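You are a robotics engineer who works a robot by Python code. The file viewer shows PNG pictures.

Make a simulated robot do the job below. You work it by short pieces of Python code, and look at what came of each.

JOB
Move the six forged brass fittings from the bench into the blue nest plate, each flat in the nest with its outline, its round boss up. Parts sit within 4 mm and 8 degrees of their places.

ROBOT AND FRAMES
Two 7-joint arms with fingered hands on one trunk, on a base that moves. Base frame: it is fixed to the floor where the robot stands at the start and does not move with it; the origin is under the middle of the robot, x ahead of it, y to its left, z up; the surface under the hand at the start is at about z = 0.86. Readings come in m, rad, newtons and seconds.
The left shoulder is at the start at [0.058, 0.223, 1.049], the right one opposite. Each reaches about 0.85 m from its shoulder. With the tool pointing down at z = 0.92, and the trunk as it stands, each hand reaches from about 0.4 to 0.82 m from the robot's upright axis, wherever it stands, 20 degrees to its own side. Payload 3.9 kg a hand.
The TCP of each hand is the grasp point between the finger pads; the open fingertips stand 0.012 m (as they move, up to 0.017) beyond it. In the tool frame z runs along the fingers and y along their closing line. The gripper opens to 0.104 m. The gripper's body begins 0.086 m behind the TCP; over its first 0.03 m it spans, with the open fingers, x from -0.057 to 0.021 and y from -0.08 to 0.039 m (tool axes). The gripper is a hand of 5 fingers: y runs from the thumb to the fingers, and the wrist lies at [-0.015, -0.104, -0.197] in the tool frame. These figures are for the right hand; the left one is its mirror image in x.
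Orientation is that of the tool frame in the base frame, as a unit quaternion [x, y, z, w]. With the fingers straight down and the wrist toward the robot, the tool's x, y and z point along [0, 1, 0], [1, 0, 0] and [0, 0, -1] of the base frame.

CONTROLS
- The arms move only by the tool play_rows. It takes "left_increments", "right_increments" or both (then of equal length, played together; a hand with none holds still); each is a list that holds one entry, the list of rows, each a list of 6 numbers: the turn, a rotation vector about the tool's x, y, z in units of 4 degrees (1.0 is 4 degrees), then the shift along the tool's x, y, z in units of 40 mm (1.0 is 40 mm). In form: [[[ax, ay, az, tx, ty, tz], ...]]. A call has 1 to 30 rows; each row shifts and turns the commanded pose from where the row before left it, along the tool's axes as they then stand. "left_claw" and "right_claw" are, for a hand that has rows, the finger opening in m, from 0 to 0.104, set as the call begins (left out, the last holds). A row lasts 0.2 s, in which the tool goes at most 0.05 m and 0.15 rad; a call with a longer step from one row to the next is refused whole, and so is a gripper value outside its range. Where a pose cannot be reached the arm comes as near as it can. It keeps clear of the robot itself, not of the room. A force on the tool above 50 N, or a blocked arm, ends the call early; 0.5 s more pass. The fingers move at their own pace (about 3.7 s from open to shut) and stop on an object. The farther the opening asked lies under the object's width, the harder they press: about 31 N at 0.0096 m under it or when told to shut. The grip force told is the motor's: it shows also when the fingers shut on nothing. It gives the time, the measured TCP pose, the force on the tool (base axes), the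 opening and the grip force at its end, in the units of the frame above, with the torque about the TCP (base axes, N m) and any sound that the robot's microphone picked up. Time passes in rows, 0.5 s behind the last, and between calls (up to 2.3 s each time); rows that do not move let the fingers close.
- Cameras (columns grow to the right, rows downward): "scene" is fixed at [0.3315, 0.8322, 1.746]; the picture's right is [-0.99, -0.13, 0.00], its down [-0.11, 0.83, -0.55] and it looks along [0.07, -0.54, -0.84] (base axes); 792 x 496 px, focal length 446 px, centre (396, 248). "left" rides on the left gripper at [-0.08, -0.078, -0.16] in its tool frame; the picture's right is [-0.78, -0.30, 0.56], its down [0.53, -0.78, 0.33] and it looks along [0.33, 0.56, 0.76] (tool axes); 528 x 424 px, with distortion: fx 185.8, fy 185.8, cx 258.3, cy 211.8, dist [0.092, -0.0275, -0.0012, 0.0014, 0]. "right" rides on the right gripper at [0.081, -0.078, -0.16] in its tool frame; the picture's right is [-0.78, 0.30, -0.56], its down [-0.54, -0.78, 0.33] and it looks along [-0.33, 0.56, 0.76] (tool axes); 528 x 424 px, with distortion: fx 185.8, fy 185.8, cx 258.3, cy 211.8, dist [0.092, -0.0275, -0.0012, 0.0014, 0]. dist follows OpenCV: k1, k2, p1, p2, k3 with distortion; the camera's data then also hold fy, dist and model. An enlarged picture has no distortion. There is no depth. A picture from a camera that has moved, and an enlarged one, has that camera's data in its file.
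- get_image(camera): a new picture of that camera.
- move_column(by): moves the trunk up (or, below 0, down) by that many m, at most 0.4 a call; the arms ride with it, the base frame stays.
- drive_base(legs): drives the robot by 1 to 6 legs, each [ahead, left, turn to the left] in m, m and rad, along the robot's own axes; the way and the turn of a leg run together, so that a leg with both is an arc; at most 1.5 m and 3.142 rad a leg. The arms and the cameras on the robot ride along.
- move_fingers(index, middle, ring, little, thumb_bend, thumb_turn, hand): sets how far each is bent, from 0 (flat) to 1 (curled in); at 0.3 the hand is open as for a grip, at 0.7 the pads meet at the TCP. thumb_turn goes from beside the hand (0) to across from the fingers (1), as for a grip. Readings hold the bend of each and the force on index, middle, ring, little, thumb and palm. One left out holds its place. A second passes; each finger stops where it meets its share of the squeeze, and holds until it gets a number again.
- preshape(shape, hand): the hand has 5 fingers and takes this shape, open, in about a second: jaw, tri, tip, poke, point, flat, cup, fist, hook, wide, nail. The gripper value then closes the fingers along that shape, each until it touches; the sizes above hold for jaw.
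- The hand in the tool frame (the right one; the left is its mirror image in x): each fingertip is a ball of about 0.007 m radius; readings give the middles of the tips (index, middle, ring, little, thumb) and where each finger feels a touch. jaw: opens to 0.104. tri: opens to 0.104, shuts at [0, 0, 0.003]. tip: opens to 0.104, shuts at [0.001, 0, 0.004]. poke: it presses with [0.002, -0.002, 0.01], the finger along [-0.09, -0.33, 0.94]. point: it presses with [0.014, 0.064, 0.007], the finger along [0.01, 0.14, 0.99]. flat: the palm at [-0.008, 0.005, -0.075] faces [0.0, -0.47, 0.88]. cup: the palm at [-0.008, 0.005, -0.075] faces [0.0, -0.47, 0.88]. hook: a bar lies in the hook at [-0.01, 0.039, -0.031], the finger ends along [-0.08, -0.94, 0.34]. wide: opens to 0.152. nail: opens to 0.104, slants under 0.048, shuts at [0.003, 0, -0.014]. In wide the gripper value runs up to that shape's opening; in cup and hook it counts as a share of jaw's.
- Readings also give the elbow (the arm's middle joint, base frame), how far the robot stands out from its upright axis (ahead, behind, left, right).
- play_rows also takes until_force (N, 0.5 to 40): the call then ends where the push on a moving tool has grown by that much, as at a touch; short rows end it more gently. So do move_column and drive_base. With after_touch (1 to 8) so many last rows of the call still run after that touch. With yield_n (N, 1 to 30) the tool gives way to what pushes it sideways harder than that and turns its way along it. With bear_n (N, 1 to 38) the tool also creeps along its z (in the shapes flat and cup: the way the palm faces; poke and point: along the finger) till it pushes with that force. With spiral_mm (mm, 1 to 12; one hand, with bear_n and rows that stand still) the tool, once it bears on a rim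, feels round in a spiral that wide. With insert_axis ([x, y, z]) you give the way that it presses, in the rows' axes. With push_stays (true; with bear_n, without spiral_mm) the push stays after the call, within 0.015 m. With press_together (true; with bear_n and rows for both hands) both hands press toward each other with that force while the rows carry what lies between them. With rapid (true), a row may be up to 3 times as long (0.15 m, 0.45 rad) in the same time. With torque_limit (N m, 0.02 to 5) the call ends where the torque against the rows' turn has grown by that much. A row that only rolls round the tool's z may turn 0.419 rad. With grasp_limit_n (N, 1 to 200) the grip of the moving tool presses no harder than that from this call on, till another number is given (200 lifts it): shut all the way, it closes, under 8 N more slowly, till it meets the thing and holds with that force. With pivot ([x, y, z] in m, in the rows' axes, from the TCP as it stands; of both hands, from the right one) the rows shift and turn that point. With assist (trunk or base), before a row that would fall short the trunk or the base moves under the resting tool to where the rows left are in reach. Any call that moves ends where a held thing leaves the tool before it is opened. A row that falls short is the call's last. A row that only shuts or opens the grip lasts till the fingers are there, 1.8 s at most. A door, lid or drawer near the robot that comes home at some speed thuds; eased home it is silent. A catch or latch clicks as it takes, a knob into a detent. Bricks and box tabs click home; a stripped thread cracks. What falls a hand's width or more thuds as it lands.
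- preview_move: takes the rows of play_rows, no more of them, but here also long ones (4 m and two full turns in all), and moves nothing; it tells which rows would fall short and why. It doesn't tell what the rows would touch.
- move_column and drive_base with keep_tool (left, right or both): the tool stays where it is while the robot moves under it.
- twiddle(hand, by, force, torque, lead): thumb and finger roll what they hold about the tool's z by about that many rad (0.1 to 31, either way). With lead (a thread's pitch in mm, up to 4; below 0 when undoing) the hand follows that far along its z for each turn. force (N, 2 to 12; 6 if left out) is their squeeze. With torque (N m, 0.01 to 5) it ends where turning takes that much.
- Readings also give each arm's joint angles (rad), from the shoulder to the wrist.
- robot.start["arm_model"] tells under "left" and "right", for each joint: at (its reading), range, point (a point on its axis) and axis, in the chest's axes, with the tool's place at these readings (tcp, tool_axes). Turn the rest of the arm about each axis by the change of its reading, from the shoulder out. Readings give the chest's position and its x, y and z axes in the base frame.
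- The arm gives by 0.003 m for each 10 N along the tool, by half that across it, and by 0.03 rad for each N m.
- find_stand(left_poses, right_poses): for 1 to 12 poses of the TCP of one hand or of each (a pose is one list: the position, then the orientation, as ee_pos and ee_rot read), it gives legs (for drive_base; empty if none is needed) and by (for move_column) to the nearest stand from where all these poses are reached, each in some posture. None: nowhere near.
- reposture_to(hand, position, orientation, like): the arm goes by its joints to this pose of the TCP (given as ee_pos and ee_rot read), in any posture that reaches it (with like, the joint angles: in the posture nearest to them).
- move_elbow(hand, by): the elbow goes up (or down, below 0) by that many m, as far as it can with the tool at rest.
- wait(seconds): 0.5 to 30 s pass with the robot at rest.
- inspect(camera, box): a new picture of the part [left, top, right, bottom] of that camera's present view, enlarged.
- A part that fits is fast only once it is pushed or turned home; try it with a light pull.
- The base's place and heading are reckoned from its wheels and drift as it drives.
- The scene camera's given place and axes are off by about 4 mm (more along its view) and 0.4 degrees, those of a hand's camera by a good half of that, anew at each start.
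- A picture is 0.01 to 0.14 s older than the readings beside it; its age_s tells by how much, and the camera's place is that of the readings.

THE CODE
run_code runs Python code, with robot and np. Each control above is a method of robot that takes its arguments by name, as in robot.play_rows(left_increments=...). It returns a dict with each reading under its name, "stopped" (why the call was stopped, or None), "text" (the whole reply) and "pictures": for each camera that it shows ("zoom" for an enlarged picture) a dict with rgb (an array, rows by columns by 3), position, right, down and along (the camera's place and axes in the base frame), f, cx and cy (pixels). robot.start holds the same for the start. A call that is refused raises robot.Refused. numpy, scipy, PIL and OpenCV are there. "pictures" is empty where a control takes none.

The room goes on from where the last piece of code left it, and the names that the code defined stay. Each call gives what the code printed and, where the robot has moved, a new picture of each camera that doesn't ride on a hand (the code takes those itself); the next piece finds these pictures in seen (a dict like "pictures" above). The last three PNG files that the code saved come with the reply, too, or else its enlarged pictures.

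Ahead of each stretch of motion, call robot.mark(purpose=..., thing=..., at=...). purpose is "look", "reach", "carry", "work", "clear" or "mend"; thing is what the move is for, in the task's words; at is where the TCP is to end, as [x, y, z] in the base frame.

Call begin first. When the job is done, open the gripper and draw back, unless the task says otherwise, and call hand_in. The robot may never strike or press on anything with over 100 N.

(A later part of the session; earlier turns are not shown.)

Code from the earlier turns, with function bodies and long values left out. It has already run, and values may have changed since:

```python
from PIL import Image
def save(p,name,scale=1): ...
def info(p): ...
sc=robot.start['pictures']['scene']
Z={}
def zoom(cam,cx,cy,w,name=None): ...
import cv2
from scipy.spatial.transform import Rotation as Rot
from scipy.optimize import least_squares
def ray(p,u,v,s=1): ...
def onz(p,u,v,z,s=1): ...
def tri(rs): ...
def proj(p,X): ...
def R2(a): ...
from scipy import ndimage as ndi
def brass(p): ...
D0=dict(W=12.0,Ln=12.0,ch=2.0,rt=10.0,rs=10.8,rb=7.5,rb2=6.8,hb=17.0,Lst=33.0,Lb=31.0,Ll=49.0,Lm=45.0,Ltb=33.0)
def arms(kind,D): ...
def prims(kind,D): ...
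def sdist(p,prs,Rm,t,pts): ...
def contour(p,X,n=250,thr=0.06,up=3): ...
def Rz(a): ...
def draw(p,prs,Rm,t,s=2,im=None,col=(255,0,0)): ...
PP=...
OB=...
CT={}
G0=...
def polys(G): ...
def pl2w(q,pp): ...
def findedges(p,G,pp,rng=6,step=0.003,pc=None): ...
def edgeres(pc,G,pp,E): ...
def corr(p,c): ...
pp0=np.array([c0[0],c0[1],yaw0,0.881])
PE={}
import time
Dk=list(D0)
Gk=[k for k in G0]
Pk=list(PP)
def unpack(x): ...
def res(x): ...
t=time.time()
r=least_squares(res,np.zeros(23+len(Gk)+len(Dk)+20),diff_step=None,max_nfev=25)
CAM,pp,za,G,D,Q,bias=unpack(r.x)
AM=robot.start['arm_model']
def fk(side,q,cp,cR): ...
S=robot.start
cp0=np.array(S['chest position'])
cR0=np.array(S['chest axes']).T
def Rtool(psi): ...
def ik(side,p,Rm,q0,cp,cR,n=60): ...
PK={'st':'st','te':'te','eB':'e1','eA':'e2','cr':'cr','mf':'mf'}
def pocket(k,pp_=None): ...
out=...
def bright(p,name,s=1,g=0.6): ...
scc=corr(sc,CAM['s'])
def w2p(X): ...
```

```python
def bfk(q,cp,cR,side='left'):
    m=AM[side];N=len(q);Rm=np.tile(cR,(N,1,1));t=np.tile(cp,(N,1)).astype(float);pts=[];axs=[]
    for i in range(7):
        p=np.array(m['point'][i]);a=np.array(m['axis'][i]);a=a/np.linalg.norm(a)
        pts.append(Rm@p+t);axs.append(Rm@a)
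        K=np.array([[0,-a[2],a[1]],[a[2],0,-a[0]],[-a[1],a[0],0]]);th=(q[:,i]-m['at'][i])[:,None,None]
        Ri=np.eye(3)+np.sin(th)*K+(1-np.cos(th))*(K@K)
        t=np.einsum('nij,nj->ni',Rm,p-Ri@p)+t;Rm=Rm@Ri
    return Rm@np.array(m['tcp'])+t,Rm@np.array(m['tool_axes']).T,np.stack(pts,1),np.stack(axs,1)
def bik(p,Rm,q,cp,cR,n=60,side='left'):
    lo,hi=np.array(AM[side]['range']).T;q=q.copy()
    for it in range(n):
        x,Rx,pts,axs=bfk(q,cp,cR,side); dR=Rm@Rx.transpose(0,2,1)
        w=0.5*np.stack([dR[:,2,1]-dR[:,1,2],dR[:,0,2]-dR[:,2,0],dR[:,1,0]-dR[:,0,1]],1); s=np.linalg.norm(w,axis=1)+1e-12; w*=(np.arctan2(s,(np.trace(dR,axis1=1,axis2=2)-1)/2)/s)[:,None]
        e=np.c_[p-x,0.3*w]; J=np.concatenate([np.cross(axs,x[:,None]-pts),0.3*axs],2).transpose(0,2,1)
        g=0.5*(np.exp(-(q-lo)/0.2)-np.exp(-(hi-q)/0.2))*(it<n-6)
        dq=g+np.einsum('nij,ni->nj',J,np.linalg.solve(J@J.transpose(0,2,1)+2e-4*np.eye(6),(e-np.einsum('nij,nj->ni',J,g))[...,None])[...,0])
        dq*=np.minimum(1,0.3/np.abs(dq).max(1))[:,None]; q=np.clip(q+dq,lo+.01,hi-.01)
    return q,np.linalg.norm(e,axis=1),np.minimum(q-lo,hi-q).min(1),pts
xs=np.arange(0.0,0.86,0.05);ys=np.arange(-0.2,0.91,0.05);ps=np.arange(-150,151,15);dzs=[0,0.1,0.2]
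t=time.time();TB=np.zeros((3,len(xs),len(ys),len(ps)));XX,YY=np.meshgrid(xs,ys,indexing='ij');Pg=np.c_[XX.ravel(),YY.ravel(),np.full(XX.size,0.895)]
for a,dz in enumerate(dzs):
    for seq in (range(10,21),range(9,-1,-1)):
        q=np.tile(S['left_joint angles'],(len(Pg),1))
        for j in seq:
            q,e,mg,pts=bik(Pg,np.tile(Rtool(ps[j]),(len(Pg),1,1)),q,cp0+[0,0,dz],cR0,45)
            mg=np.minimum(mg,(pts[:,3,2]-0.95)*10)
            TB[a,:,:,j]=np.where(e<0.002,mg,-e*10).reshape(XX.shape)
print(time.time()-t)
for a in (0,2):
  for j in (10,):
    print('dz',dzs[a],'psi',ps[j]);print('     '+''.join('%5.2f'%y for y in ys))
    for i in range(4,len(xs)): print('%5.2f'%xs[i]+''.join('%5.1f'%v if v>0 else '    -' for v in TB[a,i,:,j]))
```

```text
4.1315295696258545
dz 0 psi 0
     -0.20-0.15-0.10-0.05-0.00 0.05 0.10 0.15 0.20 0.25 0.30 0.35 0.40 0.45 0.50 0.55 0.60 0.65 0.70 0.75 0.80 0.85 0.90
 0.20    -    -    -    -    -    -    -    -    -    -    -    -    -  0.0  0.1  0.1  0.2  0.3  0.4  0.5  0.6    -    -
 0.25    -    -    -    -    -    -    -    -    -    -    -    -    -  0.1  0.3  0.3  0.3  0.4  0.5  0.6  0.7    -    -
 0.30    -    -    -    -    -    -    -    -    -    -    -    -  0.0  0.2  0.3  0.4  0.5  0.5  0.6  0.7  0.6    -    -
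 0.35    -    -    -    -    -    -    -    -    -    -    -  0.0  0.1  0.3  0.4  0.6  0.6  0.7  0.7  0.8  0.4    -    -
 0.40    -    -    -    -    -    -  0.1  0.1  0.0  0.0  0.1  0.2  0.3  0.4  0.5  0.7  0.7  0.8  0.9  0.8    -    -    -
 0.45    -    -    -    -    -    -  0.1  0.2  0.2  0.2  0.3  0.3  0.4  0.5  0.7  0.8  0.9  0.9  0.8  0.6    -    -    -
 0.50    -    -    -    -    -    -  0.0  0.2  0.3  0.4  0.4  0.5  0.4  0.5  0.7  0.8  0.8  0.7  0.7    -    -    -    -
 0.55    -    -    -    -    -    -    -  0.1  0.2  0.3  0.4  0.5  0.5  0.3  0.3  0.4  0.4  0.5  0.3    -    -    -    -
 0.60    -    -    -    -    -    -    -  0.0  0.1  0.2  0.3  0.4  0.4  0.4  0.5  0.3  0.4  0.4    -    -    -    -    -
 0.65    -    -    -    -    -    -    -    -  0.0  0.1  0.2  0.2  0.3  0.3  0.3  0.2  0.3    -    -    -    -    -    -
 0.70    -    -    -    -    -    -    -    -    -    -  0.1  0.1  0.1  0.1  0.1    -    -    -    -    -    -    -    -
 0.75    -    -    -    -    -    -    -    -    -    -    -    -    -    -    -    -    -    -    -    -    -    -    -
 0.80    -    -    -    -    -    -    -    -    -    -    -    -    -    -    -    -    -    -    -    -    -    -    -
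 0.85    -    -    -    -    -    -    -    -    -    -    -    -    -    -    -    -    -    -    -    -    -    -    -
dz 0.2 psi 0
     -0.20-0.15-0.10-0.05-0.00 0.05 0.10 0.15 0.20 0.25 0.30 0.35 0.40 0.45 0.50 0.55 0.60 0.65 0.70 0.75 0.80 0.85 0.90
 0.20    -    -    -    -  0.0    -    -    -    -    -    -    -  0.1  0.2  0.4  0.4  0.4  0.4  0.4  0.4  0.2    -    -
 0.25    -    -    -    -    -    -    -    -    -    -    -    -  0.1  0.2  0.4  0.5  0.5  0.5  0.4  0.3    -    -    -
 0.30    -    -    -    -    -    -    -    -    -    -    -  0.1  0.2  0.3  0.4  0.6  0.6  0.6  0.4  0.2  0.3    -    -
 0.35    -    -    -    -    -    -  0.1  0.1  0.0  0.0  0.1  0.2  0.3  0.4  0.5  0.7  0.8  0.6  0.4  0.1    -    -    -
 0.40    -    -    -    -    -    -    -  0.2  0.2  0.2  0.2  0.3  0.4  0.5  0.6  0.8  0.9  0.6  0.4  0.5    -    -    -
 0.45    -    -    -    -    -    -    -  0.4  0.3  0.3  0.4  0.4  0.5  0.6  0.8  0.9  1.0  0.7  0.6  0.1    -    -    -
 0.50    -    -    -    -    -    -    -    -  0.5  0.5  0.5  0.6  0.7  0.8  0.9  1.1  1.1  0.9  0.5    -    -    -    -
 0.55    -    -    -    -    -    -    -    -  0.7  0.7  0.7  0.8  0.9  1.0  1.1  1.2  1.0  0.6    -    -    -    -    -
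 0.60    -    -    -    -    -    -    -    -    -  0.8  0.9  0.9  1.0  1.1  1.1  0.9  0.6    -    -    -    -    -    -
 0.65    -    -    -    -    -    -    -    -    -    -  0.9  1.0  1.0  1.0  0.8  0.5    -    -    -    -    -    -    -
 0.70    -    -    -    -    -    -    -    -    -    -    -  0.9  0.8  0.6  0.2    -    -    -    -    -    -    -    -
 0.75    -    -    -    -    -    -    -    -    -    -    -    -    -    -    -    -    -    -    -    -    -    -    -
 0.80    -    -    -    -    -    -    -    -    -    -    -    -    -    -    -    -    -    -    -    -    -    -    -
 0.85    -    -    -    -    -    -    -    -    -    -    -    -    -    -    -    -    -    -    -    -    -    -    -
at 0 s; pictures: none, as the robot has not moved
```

```python
from scipy.interpolate import RegularGridInterpolator as RGI
FI=RGI((dzs,xs,ys,ps),TB,bounds_error=False,fill_value=-2)
py=np.degrees(pp[2])
PY={'st':[py,py+180],'te':[py+90],'eB':[py-90],'eA':[py+90],'cr':[py+90*i for i in range(4)],'mf':[py-90]}
GO={'st':[90,-90],'te':[-90],'cr':[0,90,180,270],'mf':[90],'eA':[-90,90],'eB':[90,-90]}
wr=lambda a:(a+180)%360-180
def sc_(B,X,psi,sg):
    d=X[:2]-B[:,:2];h=np.radians(B[:,2]);x=d[:,0]*np.cos(h)+d[:,1]*np.sin(h);y=-d[:,0]*np.sin(h)+d[:,1]*np.cos(h)
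    return FI(np.c_[B[:,3],x,sg*y,sg*wr(psi-B[:,2])])
Bs=np.array([(x,y,h,dz) for x in np.arange(-0.2,0.11,0.02) for y in np.arange(-0.2,0.41,0.025) for h in range(-50,51,5) for dz in (0,0.05,0.1,0.15,0.2)])
Bs=Bs[((Bs[:,:2]-pp[:2])@R2(pp[2]))[:,0]<-0.44]
def ev(Bs,GO):
    out={}
    for k in Q:
        op=[(sg,g,a) for sg in(1,-1) for g in GO[k] for a in PY[k]]
        s=np.array([np.minimum(sc_(Bs,Q[k],np.degrees(Q[k][2])+g,sg),sc_(Bs,pocket(k),a+g,sg)) for sg,g,a in op])
        out[k]=(s.max(0),s.argmax(0),op)
    return out
def show(o,i,Bs): print(Bs[i],' '.join('%s %.2f(%s %d>%d)'%(k,v[0][i],'LR'[v[2][v[1][i]][0]<0],wr(np.degrees(Q[k][2])+v[2][v[1][i]][1]),wr(v[2][v[1][i]][2]+v[2][v[1][i]][1])) for k,v in o.items()))
o=ev(Bs,GO); m=np.min([v[0] for v in o.values()],0)
for i in np.argsort(-m)[:10]: show(o,i,Bs)
print()
for hmin in (-25,-15):
  for i in np.argsort(-m+(Bs[:,2]<hmin)*9)[:5]: show(o,i,Bs)
  print()
m5=np.min([v[0] for k,v in o.items() if k!='st'],0)
for i in np.argsort(-m5+(Bs[:,2]<-20)*9)[:6]: show(o,i,Bs)
B0=np.array([[0,0,0,d] for d in(0,.1,.2)]);o0=ev(B0,GO)
for i in range(3): show(o0,i,B0)
```

```text
[-0.2    0.375 50.     0.2  ] eA 0.34(R 41>16) eB 0.40(R 103>16) cr 0.55(R 117>106) te 0.50(R 83>16) st 0.59(R -18>-73) mf 0.33(R -31>16)
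[-0.2  0.4 50.   0.2] eA 0.29(R 41>16) eB 0.40(R 103>16) cr 0.54(R 117>106) te 0.57(R 83>16) st 0.58(R -18>-73) mf 0.37(R -31>16)
[ -0.2    0.05 -35.     0.2 ] eA 0.42(L 41>16) eB 0.48(L 103>16) cr 0.38(L -62>-73) te 0.35(L 83>16) st 0.94(L -18>-73) mf 0.28(L -31>16)
[-0.18   0.375 50.     0.2  ] eA 0.30(R 41>16) eB 0.33(R 103>16) cr 0.54(R 117>106) te 0.45(R 83>16) st 0.52(R -18>-73) mf 0.28(R -31>16)
[ -0.2     0.075 -35.      0.2  ] eA 0.42(L 41>16) eB 0.45(L 103>16) cr 0.38(L -62>-73) te 0.26(L 83>16) st 0.93(L -18>-73) mf 0.31(L -31>16)
[ -0.2    0.05 -30.     0.15] eA 0.35(L 41>16) eB 0.38(L 103>16) cr 0.43(L -62>-73) te 0.25(L 83>16) st 0.74(L -18>-73) mf 0.28(L -31>16)
[ -0.18    0.075 -35.      0.2  ] eA 0.39(L 41>16) eB 0.44(L 103>16) cr 0.34(L -62>-73) te 0.26(L 83>16) st 1.02(L -18>-73) mf 0.25(L -31>16)
[-0.18  0.4  50.    0.2 ] eA 0.25(R 41>16) eB 0.33(R 103>16) cr 0.53(R 117>106) te 0.52(R 83>16) st 0.49(R -18>-73) mf 0.32(R -31>16)
[ -0.2     0.075 -35.      0.15 ] eA 0.41(L 41>16) eB 0.35(L 103>16) cr 0.35(L -62>-73) te 0.25(L 83>16) st 0.89(L -18>-73) mf 0.25(L -31>16)
[ -0.2    0.05 -35.     0.15] eA 0.40(L 41>16) eB 0.38(L 103>16) cr 0.35(L -62>-73) te 0.32(L 83>16) st 0.91(L -18>-73) mf 0.24(L -31>16)

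[-0.2    0.375 50.     0.2  ] eA 0.34(R 41>16) eB 0.40(R 103>16) cr 0.55(R 117>106) te 0.50(R 83>16) st 0.59(R -18>-73) mf 0.33(R -31>16)
[-0.2  0.4 50.   0.2] eA 0.29(R 41>16) eB 0.40(R 103>16) cr 0.54(R 117>106) te 0.57(R 83>16) st 0.58(R -18>-73) mf 0.37(R -31>16)
[-0.18   0.375 50.     0.2  ] eA 0.30(R 41>16) eB 0.33(R 103>16) cr 0.54(R 117>106) te 0.45(R 83>16) st 0.52(R -18>-73) mf 0.28(R -31>16)
[-0.18  0.4  50.    0.2 ] eA 0.25(R 41>16) eB 0.33(R 103>16) cr 0.53(R 117>106) te 0.52(R 83>16) st 0.49(R -18>-73) mf 0.32(R -31>16)
[-0.16   0.375 50.     0.2  ] eA 0.27(R 41>16) eB 0.27(R 103>16) cr 0.49(R 117>106) te 0.24(R 83>16) st 0.24(R -18>-73) mf 0.23(R -31>16)

[-0.2    0.375 50.     0.2  ] eA 0.34(R 41>16) eB 0.40(R 103>16) cr 0.55(R 117>106) te 0.50(R 83>16) st 0.59(R -18>-73) mf 0.33(R -31>16)
[-0.2  0.4 50.   0.2] eA 0.29(R 41>16) eB 0.40(R 103>16) cr 0.54(R 117>106) te 0.57(R 83>16) st 0.58(R -18>-73) mf 0.37(R -31>16)
[-0.18   0.375 50.     0.2  ] eA 0.30(R 41>16) eB 0.33(R 103>16) cr 0.54(R 117>106) te 0.45(R 83>16) st 0.52(R -18>-73) mf 0.28(R -31>16)
[-0.18  0.4  50.    0.2 ] eA 0.25(R 41>16) eB 0.33(R 103>16) cr 0.53(R 117>106) te 0.52(R 83>16) st 0.49(R -18>-73) mf 0.32(R -31>16)
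[-0.16   0.375 50.     0.2  ] eA 0.27(R 41>16) eB 0.27(R 103>16) cr 0.49(R 117>106) te 0.24(R 83>16) st 0.24(R -18>-73) mf 0.23(R -31>16)

[-0.2    0.375 50.     0.2  ] eA 0.34(R 41>16) eB 0.40(R 103>16) cr 0.55(R 117>106) te 0.50(R 83>16) st 0.59(R -18>-73) mf 0.33(R -31>16)
[-0.2  0.4 50.   0.2] eA 0.29(R 41>16) eB 0.40(R 103>16) cr 0.54(R 117>106) te 0.57(R 83>16) st 0.58(R -18>-73) mf 0.37(R -31>16)
[-0.18   0.375 50.     0.2  ] eA 0.30(R 41>16) eB 0.33(R 103>16) cr 0.54(R 117>106) te 0.45(R 83>16) st 0.52(R -18>-73) mf 0.28(R -31>16)
[-0.18  0.4  50.    0.2 ] eA 0.25(R 41>16) eB 0.33(R 103>16) cr 0.53(R 117>106) te 0.52(R 83>16) st 0.49(R -18>-73) mf 0.32(R -31>16)
[-0.16   0.375 50.     0.2  ] eA 0.27(R 41>16) eB 0.27(R 103>16) cr 0.49(R 117>106) te 0.24(R 83>16) st 0.24(R -18>-73) mf 0.23(R -31>16)
[-0.16  0.4  50.    0.2 ] eA 0.21(R 41>16) eB 0.27(R 103>16) cr 0.50(R 117>106) te 0.43(R 83>16) st 0.36(R -18>-73) mf 0.27(R -31>16)
[0. 0. 0. 0.] eA -1.02(L 41>16) eB 0.12(L 103>16) cr 0.27(L 117>-73) te 0.21(L 83>16) st -0.12(L -18>-73) mf -0.50(L -31>16)
[0.  0.  0.  0.1] eA -1.39(L 41>16) eB 0.13(L 103>16) cr 0.27(L -62>-73) te 0.16(L 83>16) st -0.29(L -18>-73) mf -0.47(L -31>16)
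[0.  0.  0.  0.2] eA -2.00(L -138>-163) eB 0.26(L 103>16) cr 0.39(L -62>-73) te -0.14(L 83>16) st -1.09(L -18>-73) mf 0.07(L -31>16)
at 0 s; pictures: none, as the robot has not moved
```

```python
Bs=np.array([(x,y,h,dz) for x in np.arange(-0.36,-0.05,0.02) for y in np.arange(-0.1,0.31,0.02) for h in range(-60,1,5) for dz in (0,0.05,0.1,0.15,0.2)])
o=ev(Bs,GO); m=np.min([v[0] for v in o.values()],0)
for dz in (0,0.1,0.15,0.2):
  for i in np.argsort(-m+(Bs[:,3]!=dz)*9)[:4]: show(o,i,Bs)
  print()
for uv in [(620,85),(745,103),(791,130),(791,300),(791,495)]: print(uv,onz(scc,*uv,0))
def quat(Rm): return Rot.from_matrix(Rm).as_quat().tolist()
plan={'st':(-18,-73.3),'eA':(41.4,16.7),'eB':(103.4,16.7),'cr':(-62.3,-73.3),'te':(83.1,16.7),'mf':(-31.6,16.7)}
poses=[]
for k,(a,b) in plan.items(): poses+= [[*Q[k][:2],0.886]+quat(Rtool(a)),[*pocket(k)[:2],0.897]+quat(Rtool(b))]
r=robot.find_stand(left_poses=[[float(v) for v in p] for p in poses]); print(r['text'] if r else r)
```

```text
[ -0.2   0.  -25.    0. ] eA 0.26(L 41>16) eB 0.19(L 103>16) cr 0.47(L -62>-73) te 0.40(L 83>16) st 0.18(L -18>-73) mf 0.20(L -31>16)
[ -0.22   0.04 -35.     0.  ] eA 0.35(L 41>16) eB 0.18(L 103>16) cr 0.39(L -62>-73) te 0.22(L 83>16) st 0.35(L -18>-73) mf 0.20(L -31>16)
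[ -0.18   0.   -25.     0.  ] eA 0.26(L 41>16) eB 0.17(L 103>16) cr 0.46(L -62>-73) te 0.35(L 83>16) st 0.24(L -18>-73) mf 0.18(L -31>16)
[ -0.22   0.04 -30.     0.  ] eA 0.25(L 41>16) eB 0.17(L 103>16) cr 0.47(L -62>-73) te 0.32(L 83>16) st 0.19(L -18>-73) mf 0.25(L -31>16)

[ -0.22   0.04 -30.     0.1 ] eA 0.30(L 41>16) eB 0.31(L 103>16) cr 0.51(L -62>-73) te 0.30(L 83>16) st 0.73(L -18>-73) mf 0.28(L -31>16)
[ -0.26   0.08 -35.     0.1 ] eA 0.38(L 41>16) eB 0.33(L 103>16) cr 0.49(L -62>-73) te 0.30(L 83>16) st 0.52(L -18>-73) mf 0.28(L -31>16)
[ -0.24   0.1  -40.     0.1 ] eA 0.41(L 41>16) eB 0.27(L 103>16) cr 0.31(L -62>-73) te 0.28(L 83>16) st 0.80(L -18>-73) mf 0.28(L -31>16)
[ -0.24   0.08 -35.     0.1 ] eA 0.35(L 41>16) eB 0.30(L 103>16) cr 0.43(L -62>-73) te 0.26(L 83>16) st 0.70(L -18>-73) mf 0.31(L -31>16)

[ -0.24   0.1  -40.     0.15] eA 0.43(L 41>16) eB 0.37(L 103>16) cr 0.34(L -62>-73) te 0.30(L 83>16) st 0.74(L -18>-73) mf 0.34(L -31>16)
[ -0.22   0.06 -35.     0.15] eA 0.42(L 41>16) eB 0.38(L 103>16) cr 0.39(L -62>-73) te 0.31(L 83>16) st 0.84(L -18>-73) mf 0.30(L -31>16)
[ -0.26   0.1  -40.     0.15] eA 0.45(L 41>16) eB 0.30(L 103>16) cr 0.38(L -62>-73) te 0.32(L 83>16) st 0.56(L -18>-73) mf 0.29(L -31>16)
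[ -0.2    0.04 -30.     0.15] eA 0.38(L 41>16) eB 0.38(L 103>16) cr 0.44(L -62>-73) te 0.29(L 83>16) st 0.79(L -18>-73) mf 0.28(L -31>16)

[ -0.24   0.1  -40.     0.2 ] eA 0.44(L 41>16) eB 0.47(L 103>16) cr 0.36(L -62>-73) te 0.32(L 83>16) st 0.67(L -18>-73) mf 0.34(L -31>16)
[ -0.2    0.06 -35.     0.2 ] eA 0.42(L 41>16) eB 0.47(L 103>16) cr 0.38(L -62>-73) te 0.30(L 83>16) st 0.93(L -18>-73) mf 0.30(L -31>16)
[ -0.26   0.12 -40.     0.2 ] eA 0.45(L 41>16) eB 0.42(L 103>16) cr 0.40(L -62>-73) te 0.28(L 83>16) st 0.33(L -18>-73) mf 0.35(L -31>16)
[ -0.24   0.12 -40.     0.2 ] eA 0.43(L 41>16) eB 0.45(L 103>16) cr 0.37(L -62>-73) te 0.26(L 83>16) st 0.68(L -18>-73) mf 0.41(L -31>16)

(620, 85) [-0.7566 -1.6724  0.    ]
(745, 103) [-1.472  -1.5905  0.    ]
(791, 130) [-1.6603 -1.3783  0.    ]
(791, 300) [-1.2723 -0.248   0.    ]
(791, 495) [-1.003   0.5364  0.    ]
legs: [[0.0, 0.075, 0.0]]
by: 0.0
at 0 s; pictures: scene
```

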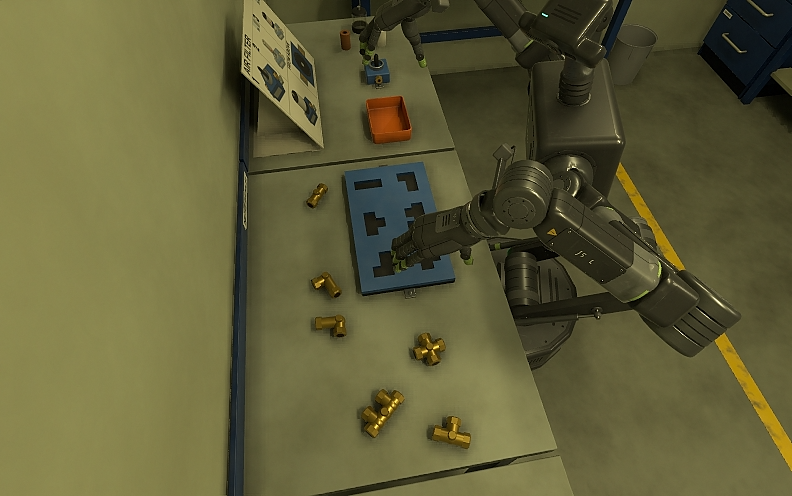

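```python
lo,hi=np.array(AM['left']['range']).T
rng=np.random.default_rng(0)
def chest(B): return Rz(np.radians(B[2]))@cp0+[B[0],B[1],B[3]],Rz(np.radians(B[2]))@cR0
names=[k+s for k in plan for s in(' pick',' put')]
for B in ([0,0.075,0,0],[-0.21,0.055,-35,0.18]):
    print(B);cp,cR=chest(B)
    for nm,p in zip(names,poses):
        q0=lo+(hi-lo)*rng.random((150,7))
        q,e,mg,pts=bik(np.tile(p[:3],(150,1)),np.tile(Rot.from_quat(p[3:]).as_matrix(),(150,1,1)),q0,cp,cR,80)
        mg=np.where(e<0.002,mg,-e);i=np.argmax(mg);print('%8s'%nm,round(mg[i],2),np.round(q[i],2),pts[i,3])
```

```text
[0, 0.075, 0, 0]
 st pick 0.88 [ 1.84  0.48 -1.61  1.53  1.19 -1.12  0.85] [0.3566 0.4312 1.0779]
  st put 0.77 [ 1.9   0.57 -1.64  1.74  1.79 -0.92 -0.14] [0.3404 0.4594 1.0933]
 eA pick 0.48 [ 2.1   0.89 -1.92  1.89 -2.02  1.53 -1.41] [0.2673 0.541  1.1199]
  eA put 0.45 [ 2.3   0.06 -1.86  2.07  1.45 -1.51  2.26] [0.3386 0.2999 1.2181]
 eB pick 0.19 [ 2.29  0.82 -2.25  1.67 -1.61  1.81 -0.65] [0.2652 0.5275 1.1595]
  eB put 0.06 [ 2.12  1.19 -1.78  2.45  1.12 -1.54  1.55] [0.1893 0.5958 1.0956]
 cr pick 0.49 [ 1.82  1.91 -1.51  2.02  2.14 -1.34 -1.  ] [-0.0334  0.6141  1.0424]
  cr put 0.14 [ 1.99  1.44 -1.65  2.37  1.95 -1.06 -0.39] [0.1187 0.621  1.0624]
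 te pick 0.27 [ 1.29  2.12 -1.18  2.24  1.1  -1.48  1.68] [-0.0787  0.5878  1.1231]
  te put 0.33 [ 2.18  0.65 -1.9   2.18  1.2  -1.48  1.84] [0.3061 0.4826 1.159 ]
 mf pick 0.77 [ 1.78  1.8  -1.49  1.59  2.02 -1.23 -0.82] [0.0042 0.6226 1.0476]
  mf put 0.02 [ 2.36  0.47 -1.91  2.49  1.37 -1.53  2.28] [0.3067 0.4301 1.2171]
[-0.21, 0.055, -35, 0.18]
 st pick 0.93 [ 0.94  0.8  -0.41  0.97  0.77 -1.01  0.14] [0.2421 0.2913 1.0737]
  st put 1.09 [ 1.08  1.13 -1.03  1.28  1.76 -0.91 -0.75] [0.2374 0.3674 1.1412]
 eA pick 0.95 [ 1.38  1.41 -1.61  1.32  0.9  -1.06  1.57] [0.2053 0.4279 1.2014]
  eA put 0.51 [ 1.59  1.   -1.83  1.94  0.74 -1.49  2.01] [0.2735 0.3139 1.1945]
 eB pick 0.81 [ 1.46  0.4   1.74  0.95  1.13  1.09 -1.9 ] [0.2804 0.1644 1.1447]
  eB put 0.54 [ 1.37  1.78 -1.72  1.97  0.67 -0.91  1.56] [0.114  0.4976 1.2433]
 cr pick 0.64 [ 0.3   1.93 -1.57  1.35  0.54  0.96  0.71] [0.1357 0.4695 1.323 ]
  cr put 0.68 [ 1.29  1.88 -1.71  1.83 -0.83  0.61  1.87] [0.0884 0.5079 1.2606]
 te pick 0.73 [ 0.81  0.55  1.83  1.63 -0.73 -1.22 -0.11] [0.202  0.2682 1.0095]
  te put 0.7 [ 1.43  1.4  -1.65  1.82  0.72 -1.15  1.62] [0.2064 0.427  1.2042]
 mf pick 0.55 [-0.51  1.11  1.1   0.58 -1.43  1.31  1.76] [0.079  0.4945 1.1225]
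  mf put 0.29 [ 1.39  1.44 -1.71  2.23  0.58 -1.39  1.92] [0.1968 0.437  1.2049]
at 0 s; pictures: none, as the robot has not moved
```

```python
qs=np.array([1.7,1.1,-1.6,1.8,1.4,-1.3,0.8])
for a,dz in enumerate(dzs):
    for j in range(21):
        q=np.tile(qs,(len(Pg),1)); az=np.arctan2(Pg[:,1]-0.22,Pg[:,0]-0.058); q[:,1]=np.clip(az+0.75,-0.2,2.3); q[:,6]=np.clip(np.radians(ps[j])-az+0.9,-2.7,2.7)
        q,e,mg,pts=bik(Pg,np.tile(Rtool(ps[j]),(len(Pg),1,1)),q,cp0+[0,0,dz],cR0,60)
        mg=np.minimum(mg,(pts[:,3,2]-0.95)*10); mg=np.minimum(mg,-q[:,5]-0.2)
        TB[a,:,:,j]=np.where(e<0.002,mg,-e*10).reshape(XX.shape)
FI=RGI((dzs,xs,ys,ps),TB,bounds_error=False,fill_value=-2)
Bs=np.array([(x,y,h,dz) for x in np.arange(-0.36,0.01,0.02) for y in np.arange(-0.1,0.31,0.02) for h in range(-40,31,5) for dz in (0,0.05,0.1,0.15,0.2)])
def evL(Bs):
    return {k+s:sc_(Bs,X,a,1) for k in plan for s,X,a in(('',Q[k],plan[k][0]),('P',pocket(k),plan[k][1]))}
o=evL(Bs); m=np.min(list(o.values()),0)
def sh(o,i,Bs): print(Bs[i],' '.join('%s %.2f'%(k,v[i]) for k,v in o.items()))
for dz in (0,0.1,0.2):
  for i in np.argsort(-m+(Bs[:,3]!=dz)*9)[:3]: sh(o,i,Bs)
  for i in np.argsort(-m+(Bs[:,3]!=dz)*9+(Bs[:,2]!=0)*9)[:2]: sh(o,i,Bs)
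  print()
B0=np.array([[x,y,0,d] for d in(0,.1,.2) for x,y in((0,0),(-.1,0),(-.15,0),(-.15,0.06))]);o0=evL(B0)
for i in range(len(B0)): sh(o0,i,B0)
```

```text
[-0.02 -0.02 25.    0.  ] st 0.32 stP 0.49 eA 0.67 eAP 0.39 eB 0.30 eBP 0.57 cr 0.53 crP 0.65 te 0.48 teP 0.68 mf 0.36 mfP 0.30
[-0.08 -0.02 10.    0.  ] st 0.55 stP 0.74 eA 0.66 eAP 0.53 eB 0.30 eBP 0.56 cr 0.52 crP 0.65 te 0.42 teP 0.65 mf 0.39 mfP 0.30
[-0.06 -0.02 15.    0.  ] st 0.49 stP 0.66 eA 0.66 eAP 0.54 eB 0.30 eBP 0.56 cr 0.53 crP 0.68 te 0.43 teP 0.66 mf 0.40 mfP 0.30
[-0.14  0.02  0.    0.  ] st 0.49 stP 0.76 eA 0.64 eAP 0.56 eB 0.27 eBP 0.60 cr 0.58 crP 0.68 te 0.36 teP 0.64 mf 0.55 mfP 0.40
[-0.12 -0.02  0.    0.  ] st 0.74 stP 0.79 eA 0.64 eAP 0.54 eB 0.27 eBP 0.56 cr 0.51 crP 0.69 te 0.45 teP 0.63 mf 0.42 mfP 0.29

[-0.14  0.02  0.    0.1 ] st 0.48 stP 0.77 eA 0.75 eAP 0.56 eB 0.37 eBP 0.61 cr 0.67 crP 0.72 te 0.59 teP 0.72 mf 0.57 mfP 0.40
[-0.14  0.04  0.    0.1 ] st 0.44 stP 0.74 eA 0.73 eAP 0.55 eB 0.36 eBP 0.60 cr 0.70 crP 0.70 te 0.55 teP 0.70 mf 0.70 mfP 0.42
[-0.12  0.04  5.    0.1 ] st 0.38 stP 0.64 eA 0.72 eAP 0.50 eB 0.36 eBP 0.60 cr 0.74 crP 0.68 te 0.54 teP 0.70 mf 0.78 mfP 0.43
[-0.14  0.02  0.    0.1 ] st 0.48 stP 0.77 eA 0.75 eAP 0.56 eB 0.37 eBP 0.61 cr 0.67 crP 0.72 te 0.59 teP 0.72 mf 0.57 mfP 0.40
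[-0.14  0.04  0.    0.1 ] st 0.44 stP 0.74 eA 0.73 eAP 0.55 eB 0.36 eBP 0.60 cr 0.70 crP 0.70 te 0.55 teP 0.70 mf 0.70 mfP 0.42

[-0.14  0.04 -5.    0.2 ] st 0.53 stP 0.69 eA 0.84 eAP 0.55 eB 0.45 eBP 0.64 cr 0.51 crP 0.59 te 0.77 teP 0.77 mf 0.55 mfP 0.46
[-0.14  0.06 -5.    0.2 ] st 0.51 stP 0.68 eA 0.82 eAP 0.54 eB 0.44 eBP 0.63 cr 0.54 crP 0.57 te 0.72 teP 0.76 mf 0.54 mfP 0.47
[-0.14  0.02 -5.    0.2 ] st 0.53 stP 0.70 eA 0.86 eAP 0.55 eB 0.46 eBP 0.65 cr 0.49 crP 0.60 te 0.80 teP 0.79 mf 0.43 mfP 0.44
[-0.1   0.06  0.    0.2 ] st 0.48 stP 0.69 eA 0.77 eAP 0.49 eB 0.42 eBP 0.55 cr 0.60 crP 0.57 te 0.66 teP 0.71 mf 0.58 mfP 0.42
[-0.1   0.08  0.    0.2 ] st 0.45 stP 0.68 eA 0.75 eAP 0.47 eB 0.41 eBP 0.54 cr 0.58 crP 0.56 te 0.61 teP 0.69 mf 0.56 mfP 0.44

[0. 0. 0. 0.] st 0.85 stP 0.72 eA 0.50 eAP 0.25 eB 0.18 eBP 0.12 cr 0.56 crP 0.27 te 0.46 teP 0.27 mf 0.63 mfP -0.48
[-0.1  0.   0.   0. ] st 0.78 stP 0.82 eA 0.60 eAP 0.53 eB 0.26 eBP 0.47 cr 0.55 crP 0.60 te 0.44 teP 0.60 mf 0.59 mfP 0.24
[-0.15  0.    0.    0.  ] st 0.34 stP 0.75 eA 0.66 eAP 0.57 eB 0.27 eBP 0.64 cr 0.54 crP 0.70 te 0.39 teP 0.66 mf 0.31 mfP 0.42
[-0.15  0.06  0.    0.  ] st 0.24 stP 0.67 eA 0.62 eAP 0.53 eB 0.25 eBP 0.60 cr 0.65 crP 0.69 te 0.27 teP 0.64 mf 0.70 mfP 0.47
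[0.  0.  0.  0.1] st 0.81 stP 0.72 eA 0.59 eAP 0.26 eB 0.29 eBP 0.13 cr 0.65 crP 0.27 te 0.50 teP 0.28 mf 0.61 mfP -0.46
[-0.1  0.   0.   0.1] st 0.71 stP 0.85 eA 0.72 eAP 0.52 eB 0.36 eBP 0.48 cr 0.64 crP 0.61 te 0.64 teP 0.63 mf 0.61 mfP 0.25
[-0.15  0.    0.    0.1 ] st 0.32 stP 0.78 eA 0.78 eAP 0.57 eB 0.34 eBP 0.67 cr 0.65 crP 0.78 te 0.63 teP 0.75 mf 0.32 mfP 0.42
[-0.15  0.06  0.    0.1 ] st 0.22 stP 0.67 eA 0.72 eAP 0.53 eB 0.35 eBP 0.63 cr 0.73 crP 0.72 te 0.51 teP 0.70 mf 0.73 mfP 0.48
[0.  0.  0.  0.2] st 0.67 stP 0.62 eA 0.71 eAP 0.35 eB 0.40 eBP 0.26 cr 0.50 crP 0.39 te 0.62 teP 0.40 mf 0.32 mfP 0.07
[-0.1  0.   0.   0.2] st 0.53 stP 0.73 eA 0.82 eAP 0.52 eB 0.47 eBP 0.59 cr 0.52 crP 0.62 te 0.79 teP 0.74 mf 0.46 mfP 0.37
[-0.15  0.    0.    0.2 ] st 0.11 stP 0.69 eA 0.83 eAP 0.59 eB 0.03 eBP 0.74 cr 0.61 crP 0.70 te 0.81 teP 0.84 mf 0.10 mfP 0.53
[-0.15  0.06  0.    0.2 ] st -0.03 stP 0.58 eA 0.83 eAP 0.53 eB 0.29 eBP 0.73 cr 0.66 crP 0.65 te 0.71 teP 0.80 mf 0.58 mfP 0.56
at 0 s; pictures: none, as the robot has not moved
```

```python
def rep(r,side='left'):
    Rm=Rot.from_quat(r[side+'_ee_rot']).as_matrix()
    print('t',r['time_s'],'stop',r['stopped'],'pos',r[side+'_ee_pos'],'psi %.2f'%np.degrees(np.arctan2(Rm[1,1],Rm[0,1])),'z',Rm[:,2],'F',r[side+'_contact_force'],'w',r[side+'_gripper_width'],'gf',r[side+'_finger_force'],r.get(side+'_finger forces'))
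    print('  tips',r.get(side+'_fingertips'),'q',r.get(side+'_joint angles'))
    for k in r:
        if k not in S: print('  ',k,r[k])
robot.mark(purpose='reach',thing='straight brass fitting',at=[0.196,0.446,1.099])
r=robot.drive_base(legs=[[-0.12,0.025,0.0]]); print(r['text'])
r=robot.preshape(shape='tri',hand='left'); rep(r); print(r['left_bend']); last=r
r=robot.get_image(camera='left'); save(r['pictures']['left'],'b.png',2); print(r.keys())
```

```text
time_s: 1.9
left_ee_pos: [0.1965, 0.4485, 1.0985]
left_ee_rot: [0.707, 0.708, 0.0, 0.001]
left_contact_force: [-0.3, 0.4, 0.3]
left_torque: [0.03, 0.0, 0.0]
left_gripper_width: 0.1036
left_finger_force: 0.0
left_shape: jaw
left_bend: [0.3, 0.3, 0.3, 0.3, 0.3, 0.97]
left_finger forces: [0.1, 0.0, 0.0, 0.1, 0.0, 0.0]
left_fingertips: [[-0.0053, 0.0583, 0.0029], [0.0107, 0.0582, 0.0047], [0.0276, 0.0602, 0.0003], [0.0436, 0.0564, -0.0188], [0.0001, -0.0584, 0.0022]]
left_joint angles: [1.049, 2.082, -0.232, 2.054, 2.032, -1.375, 0.318]
left_elbow: [-0.1668, 0.5395, 1.166]
right_ee_pos: [0.3177, 0.0394, 1.1891]
right_ee_rot: [0.707, 0.707, -0.001, 0.001]
right_contact_force: [0.9, 0.1, 0.2]
right_torque: [0.02, -0.02, -0.02]
right_gripper_width: 0.1038
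right_finger_force: 0.0
right_shape: jaw
right_bend: [0.3, 0.3, 0.3, 0.3, 0.3, 0.97]
right_finger forces: [0.0, 0.0, 0.0, 0.0, 0.0, 0.1]
right_fingertips: [[0.0063, 0.058, 0.0025], [-0.0107, 0.0593, 0.0042], [-0.0277, 0.0585, 0.0002], [-0.0426, 0.057, -0.019], [-0.0005, -0.0591, 0.0016]]
right_joint angles: [2.409, 0.216, -1.265, 1.508, -1.567, 1.881, -1.847]
right_elbow: [0.1879, -0.2488, 1.2542]
trunk travel left (down, up): [-0.174, 0.218]
robot x, y, heading: [-0.1177, 0.0266, 0.004]
stands out: [0.512, 0.425, 0.588, 0.342]
chest position: [-0.0993, 0.0274, 1.0558]
chest axes: [[0.9856, 0.0006, -0.1692], [-0.001, 1.0, -0.0019], [0.1692, 0.002, 0.9856]]
t 2.8 stop None pos [0.1965, 0.4485, 1.0986] psi 0.08 z [ 0.0014 -0.0014 -1.    ] F [-0.4, -0.2, 0.8] w 0.102 gf 0.2 [0.0, 0.0, 0.1, 0.1, 0.0, 0.0]
  tips [[-0.0083, 0.058, 0.0029], [0.0091, 0.0593, 0.0045], [0.025, -0.0075, -0.0497], [0.0368, -0.0091, -0.055], [0.0001, -0.0584, 0.0022]] q [1.049, 2.082, -0.232, 2.054, 2.032, -1.375, 0.318]
[0.31, 0.3, 0.92, 0.92, 0.3, 0.97]
dict_keys(['stopped', 'text', 'taken', 'pictures'])
at 3 s; pictures: scene, b.png
```

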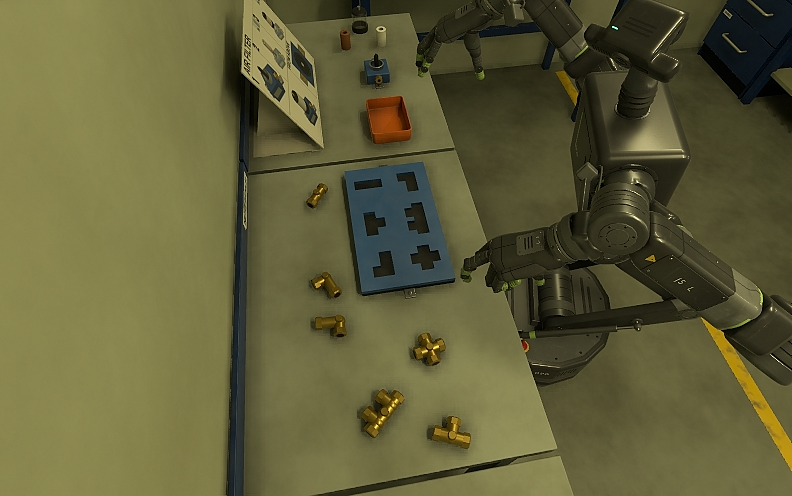

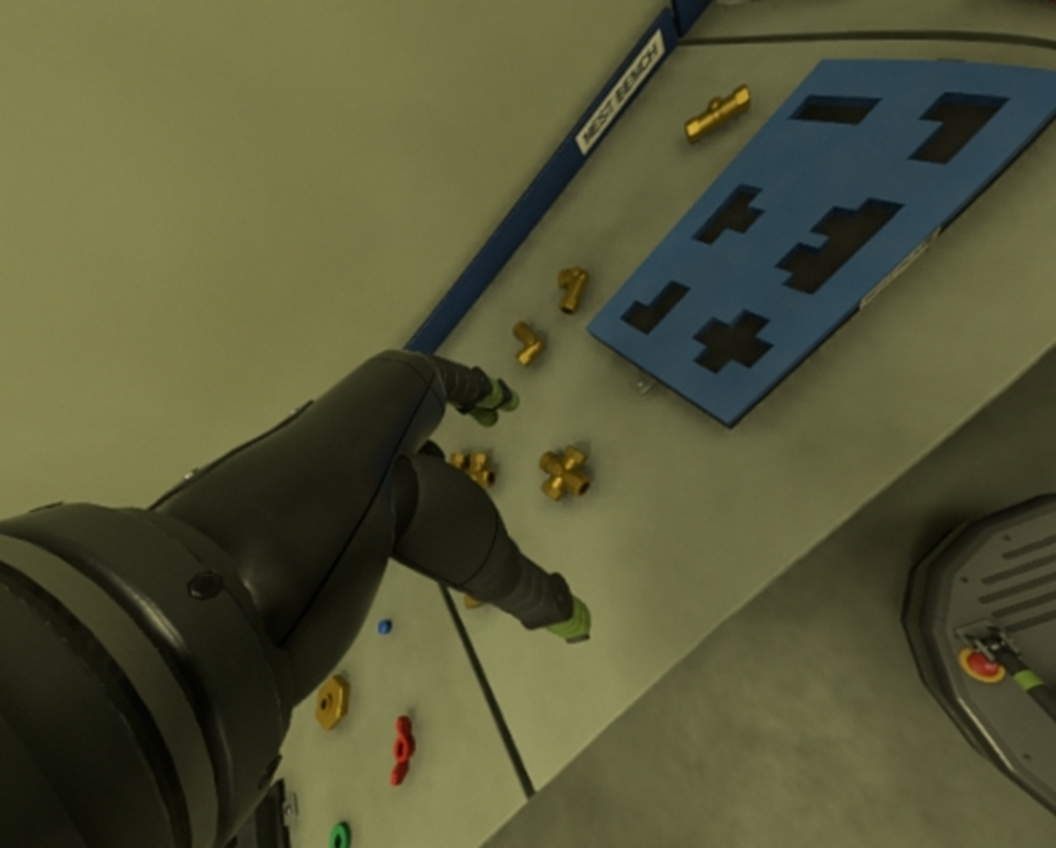

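```python
def fitplate(p,cam,pp_,rngs=(14,5,3),fixz=True):
    pc=corr(p,CAM[cam]);x=np.array(pp_,float)
    for g in rngs:
        E=findedges(p,G,x,g,pc=pc)
        if fixz:
            r=least_squares(lambda y:edgeres(pc,G,np.r_[y,x[3]],E),x[:3],loss='cauchy',x_scale=[.001,.001,.005]); x=np.r_[r.x,x[3]]
        else:
            r=least_squares(lambda y:edgeres(pc,G,y,E),x,loss='cauchy',x_scale=[.001,.001,.005,.001]); x=r.x
    return x,E,np.median(abs(r.fun))
p=zoom('left',450,135,70);bright(p,'a.png',1.5)
p=zoom('left',400,120,230);Z['l_n3']=p
for fz in (True,False):
    x,E,e=fitplate(p,'l',pp,fixz=fz);print((x-pp)*1000,len(E),e)
x,PE3,e=fitplate(p,'l',pp)
def pose(r,side='left'): return np.array(r[side+'_ee_pos']),Rot.from_quat(r[side+'_ee_rot']).as_matrix()
def rows_from(p0,R0,path):
    rows=[]
    for p,Rm in path:
        rows.append([float(v) for v in np.r_[np.degrees(Rot.from_matrix(R0.T@Rm).as_rotvec())/4,R0.T@(p-p0)/0.04]]);p0,R0=p,Rm
    return rows
def mkpath(p0,R0,p1,R1,via=(),step=0.042,astep=0.13,rot=(0,1),nmin=2):
    # smooth B-spline through control points, eased at both ends
    from scipy.interpolate import BSpline
    C=np.array([p0,*via,p1],float);k=min(2,len(C)-1);kn=np.r_[np.zeros(k),np.linspace(0,1,len(C)-k+1),np.ones(k)]
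    X=BSpline(kn,C,k)(np.linspace(0,1,400));ds=np.linalg.norm(np.diff(X,axis=0),axis=1)+1e-9;s=np.r_[0,np.cumsum(ds)];s/=s[-1]
    w=Rot.from_matrix(R1@R0.T).as_rotvec();f=np.clip((s-rot[0])/(rot[1]-rot[0]),0,1)
    c=np.r_[0,np.cumsum(np.maximum(ds/step,np.diff(f)*np.linalg.norm(w)/astep))]
    n=nmin
    while True:
        v=np.minimum(1,np.minimum(np.arange(1,n+1)/2.5,np.arange(n,0,-1)/3.))
        if v.sum()>=c[-1]: break
        n+=1
    u=np.cumsum(v)/v.sum()*c[-1]
    return [(np.array([np.interp(a,c,X[:,j]) for j in range(3)]),Rot.from_rotvec(w*np.interp(a,c,f)).as_matrix()@R0) for a in u]
p0,R0=pose(last)
for ks in (['st','eA','eB'],['cr','te','mf']):
    path=[]
    for k in ks:
        a,b=plan[k]; path+=[(np.r_[Q[k][:2],z],Rtool(a)) for z in(0.94,0.886,0.95)]+[(np.r_[pocket(k)[:2],z],Rtool(b)) for z in(0.95,0.897,0.95)]
    print(robot.preview_move(left_increments=[rows_from(p0,R0,path)])['text'])
pr0,Rr0=pose(last,'right')
for ps_ in (0,20,40): print(robot.preview_move(right_increments=[rows_from(pr0,Rr0,mkpath(pr0,Rr0,[0.30,-0.27,1.17],Rtool(ps_)))])['text'])
```

```text
[0.1462 1.3925 1.003  0.    ] 535 0.15382803477072393
[ 0.4709  1.1591  0.9029 -0.4692] 536 0.12627815222309535
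every row is in reach
left fingertips at the last pose, as now bent (base frame): [[0.468, 0.339, 0.948], [0.464, 0.355, 0.947], [0.395, 0.352, 1.001], [0.391, 0.362, 1.006], [0.354, 0.313, 0.949]]
every row is in reach
left fingertips at the last pose, as now bent (base frame): [[0.41, 0.183, 0.948], [0.406, 0.199, 0.947], [0.338, 0.195, 1.001], [0.334, 0.205, 1.006], [0.296, 0.157, 0.949]]
every row is in reach
right fingertips at the last pose, as now bent (base frame): [[0.358, -0.265, 1.167], [0.359, -0.282, 1.166], [0.359, -0.299, 1.17], [0.357, -0.314, 1.189], [0.241, -0.271, 1.168]]
every row is in reach
right fingertips at the last pose, as now bent (base frame): [[0.352, -0.245, 1.167], [0.359, -0.261, 1.166], [0.365, -0.277, 1.17], [0.368, -0.291, 1.189], [0.244, -0.291, 1.168]]
every row is in reach
right fingertips at the last pose, as now bent (base frame): [[0.34, -0.229, 1.167], [0.352, -0.241, 1.166], [0.363, -0.254, 1.17], [0.371, -0.267, 1.189], [0.255, -0.309, 1.168]]
at 3 s; pictures: scene, a.png
```

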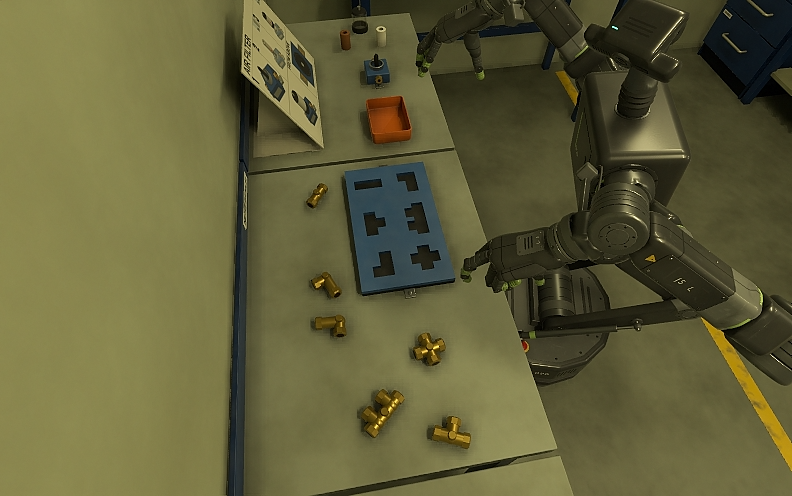

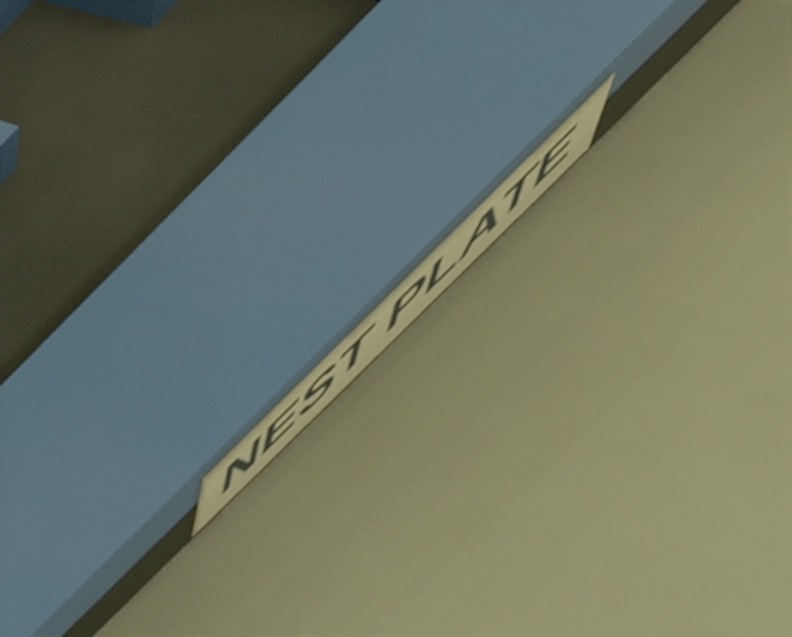

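```python
ppS=pp.copy()          # plate in the scene camera's frame of reference
ppL=x.copy()           # plate as the arm now sees it
def s2l(q): # x,y,yaw from the start frame to the present one
    return np.r_[R2(ppL[2]-ppS[2])@(np.array(q[:2])-ppS[:2])+ppL[:2],q[2]+ppL[2]-ppS[2]]
def go(p1,R1,via=(),claw=None,rot=(0,1),step=0.042,astep=0.13,nmin=2,hold=0,frm=None,**kw):
    global last,cmd
    p0,R0=frm if frm is not None else pose(last)
    rows=rows_from(p0,R0,mkpath(p0,R0,np.array(p1,float),R1,via,step,astep,rot,nmin))+[[0.]*6]*hold
    if claw is not None: kw['left_claw']=float(claw)
    last=robot.play_rows(left_increments=[rows],**kw); cmd=(np.array(p1,float),R1); rep(last)
    p,Rm=pose(last); print('  rows',len(rows),'err mm',(p-p1)*1000,'deg',np.degrees(Rot.from_matrix(Rm@R1.T).as_rotvec()))
    return last
def grasp_xy(q,off): return q[:2]+R2(q[2])@np.array(off)/1000
q=s2l(Q['te']); tgt=np.r_[grasp_xy(q,(0,11.6)),0.925]; Rt=Rtool(np.degrees(q[2])-90)
p0,R0=pose(last); via=[tgt+[0,0,0.08]]
n=len(mkpath(p0,R0,tgt,Rt,via,rot=(0,0.9)))
rr=rows_from(pr0,Rr0,mkpath(pr0,Rr0,[0.30,-0.27,1.17],Rtool(25),nmin=n)); print(n,len(rr))
robot.mark(purpose='reach',thing='tee fitting',at=[float(v) for v in tgt])
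go(tgt,Rt,via,claw=0.062,rot=(0,0.9),right_increments=[rr])
r=robot.get_image(camera='left'); pl=r['pictures']['left'];save(pl,'b.png',2)
p=zoom('left',272,258,130,'h_te'); save(p,'h_te.png',2)
r=robot.get_image(camera='right'); save(r['pictures']['right'],'c.png',1.5)
```

```text
14 14
t 6.8 stop None pos [0.2479, 0.652, 0.9276] psi 83.12 z [-0.0024 -0.0059 -1.    ] F [0.5, -0.3, -0.5] w 0.0617 gf 0.0 [0.0, 0.1, 0.1, 0.0, 0.0, 0.0]
  tips [[-0.0083, 0.0384, 0.004], [0.0092, 0.038, 0.0042], [0.0258, -0.007, -0.0558], [0.0359, -0.008, -0.0611], [-0.0001, -0.0395, 0.0032]] q [0.394, 2.056, -0.419, 1.824, 1.337, -1.319, 1.665]
   left joints allow a turn about the tool's z of [2.618, -2.269]
   right joints allow a turn about the tool's z of [1.571, -0.175]
  rows 14 err mm [ 1.6581 -1.2014  2.6   ] deg [-0.3364  0.1348 -0.0687]
at 7 s; pictures: scene, b.png, h_te.png, c.png
```

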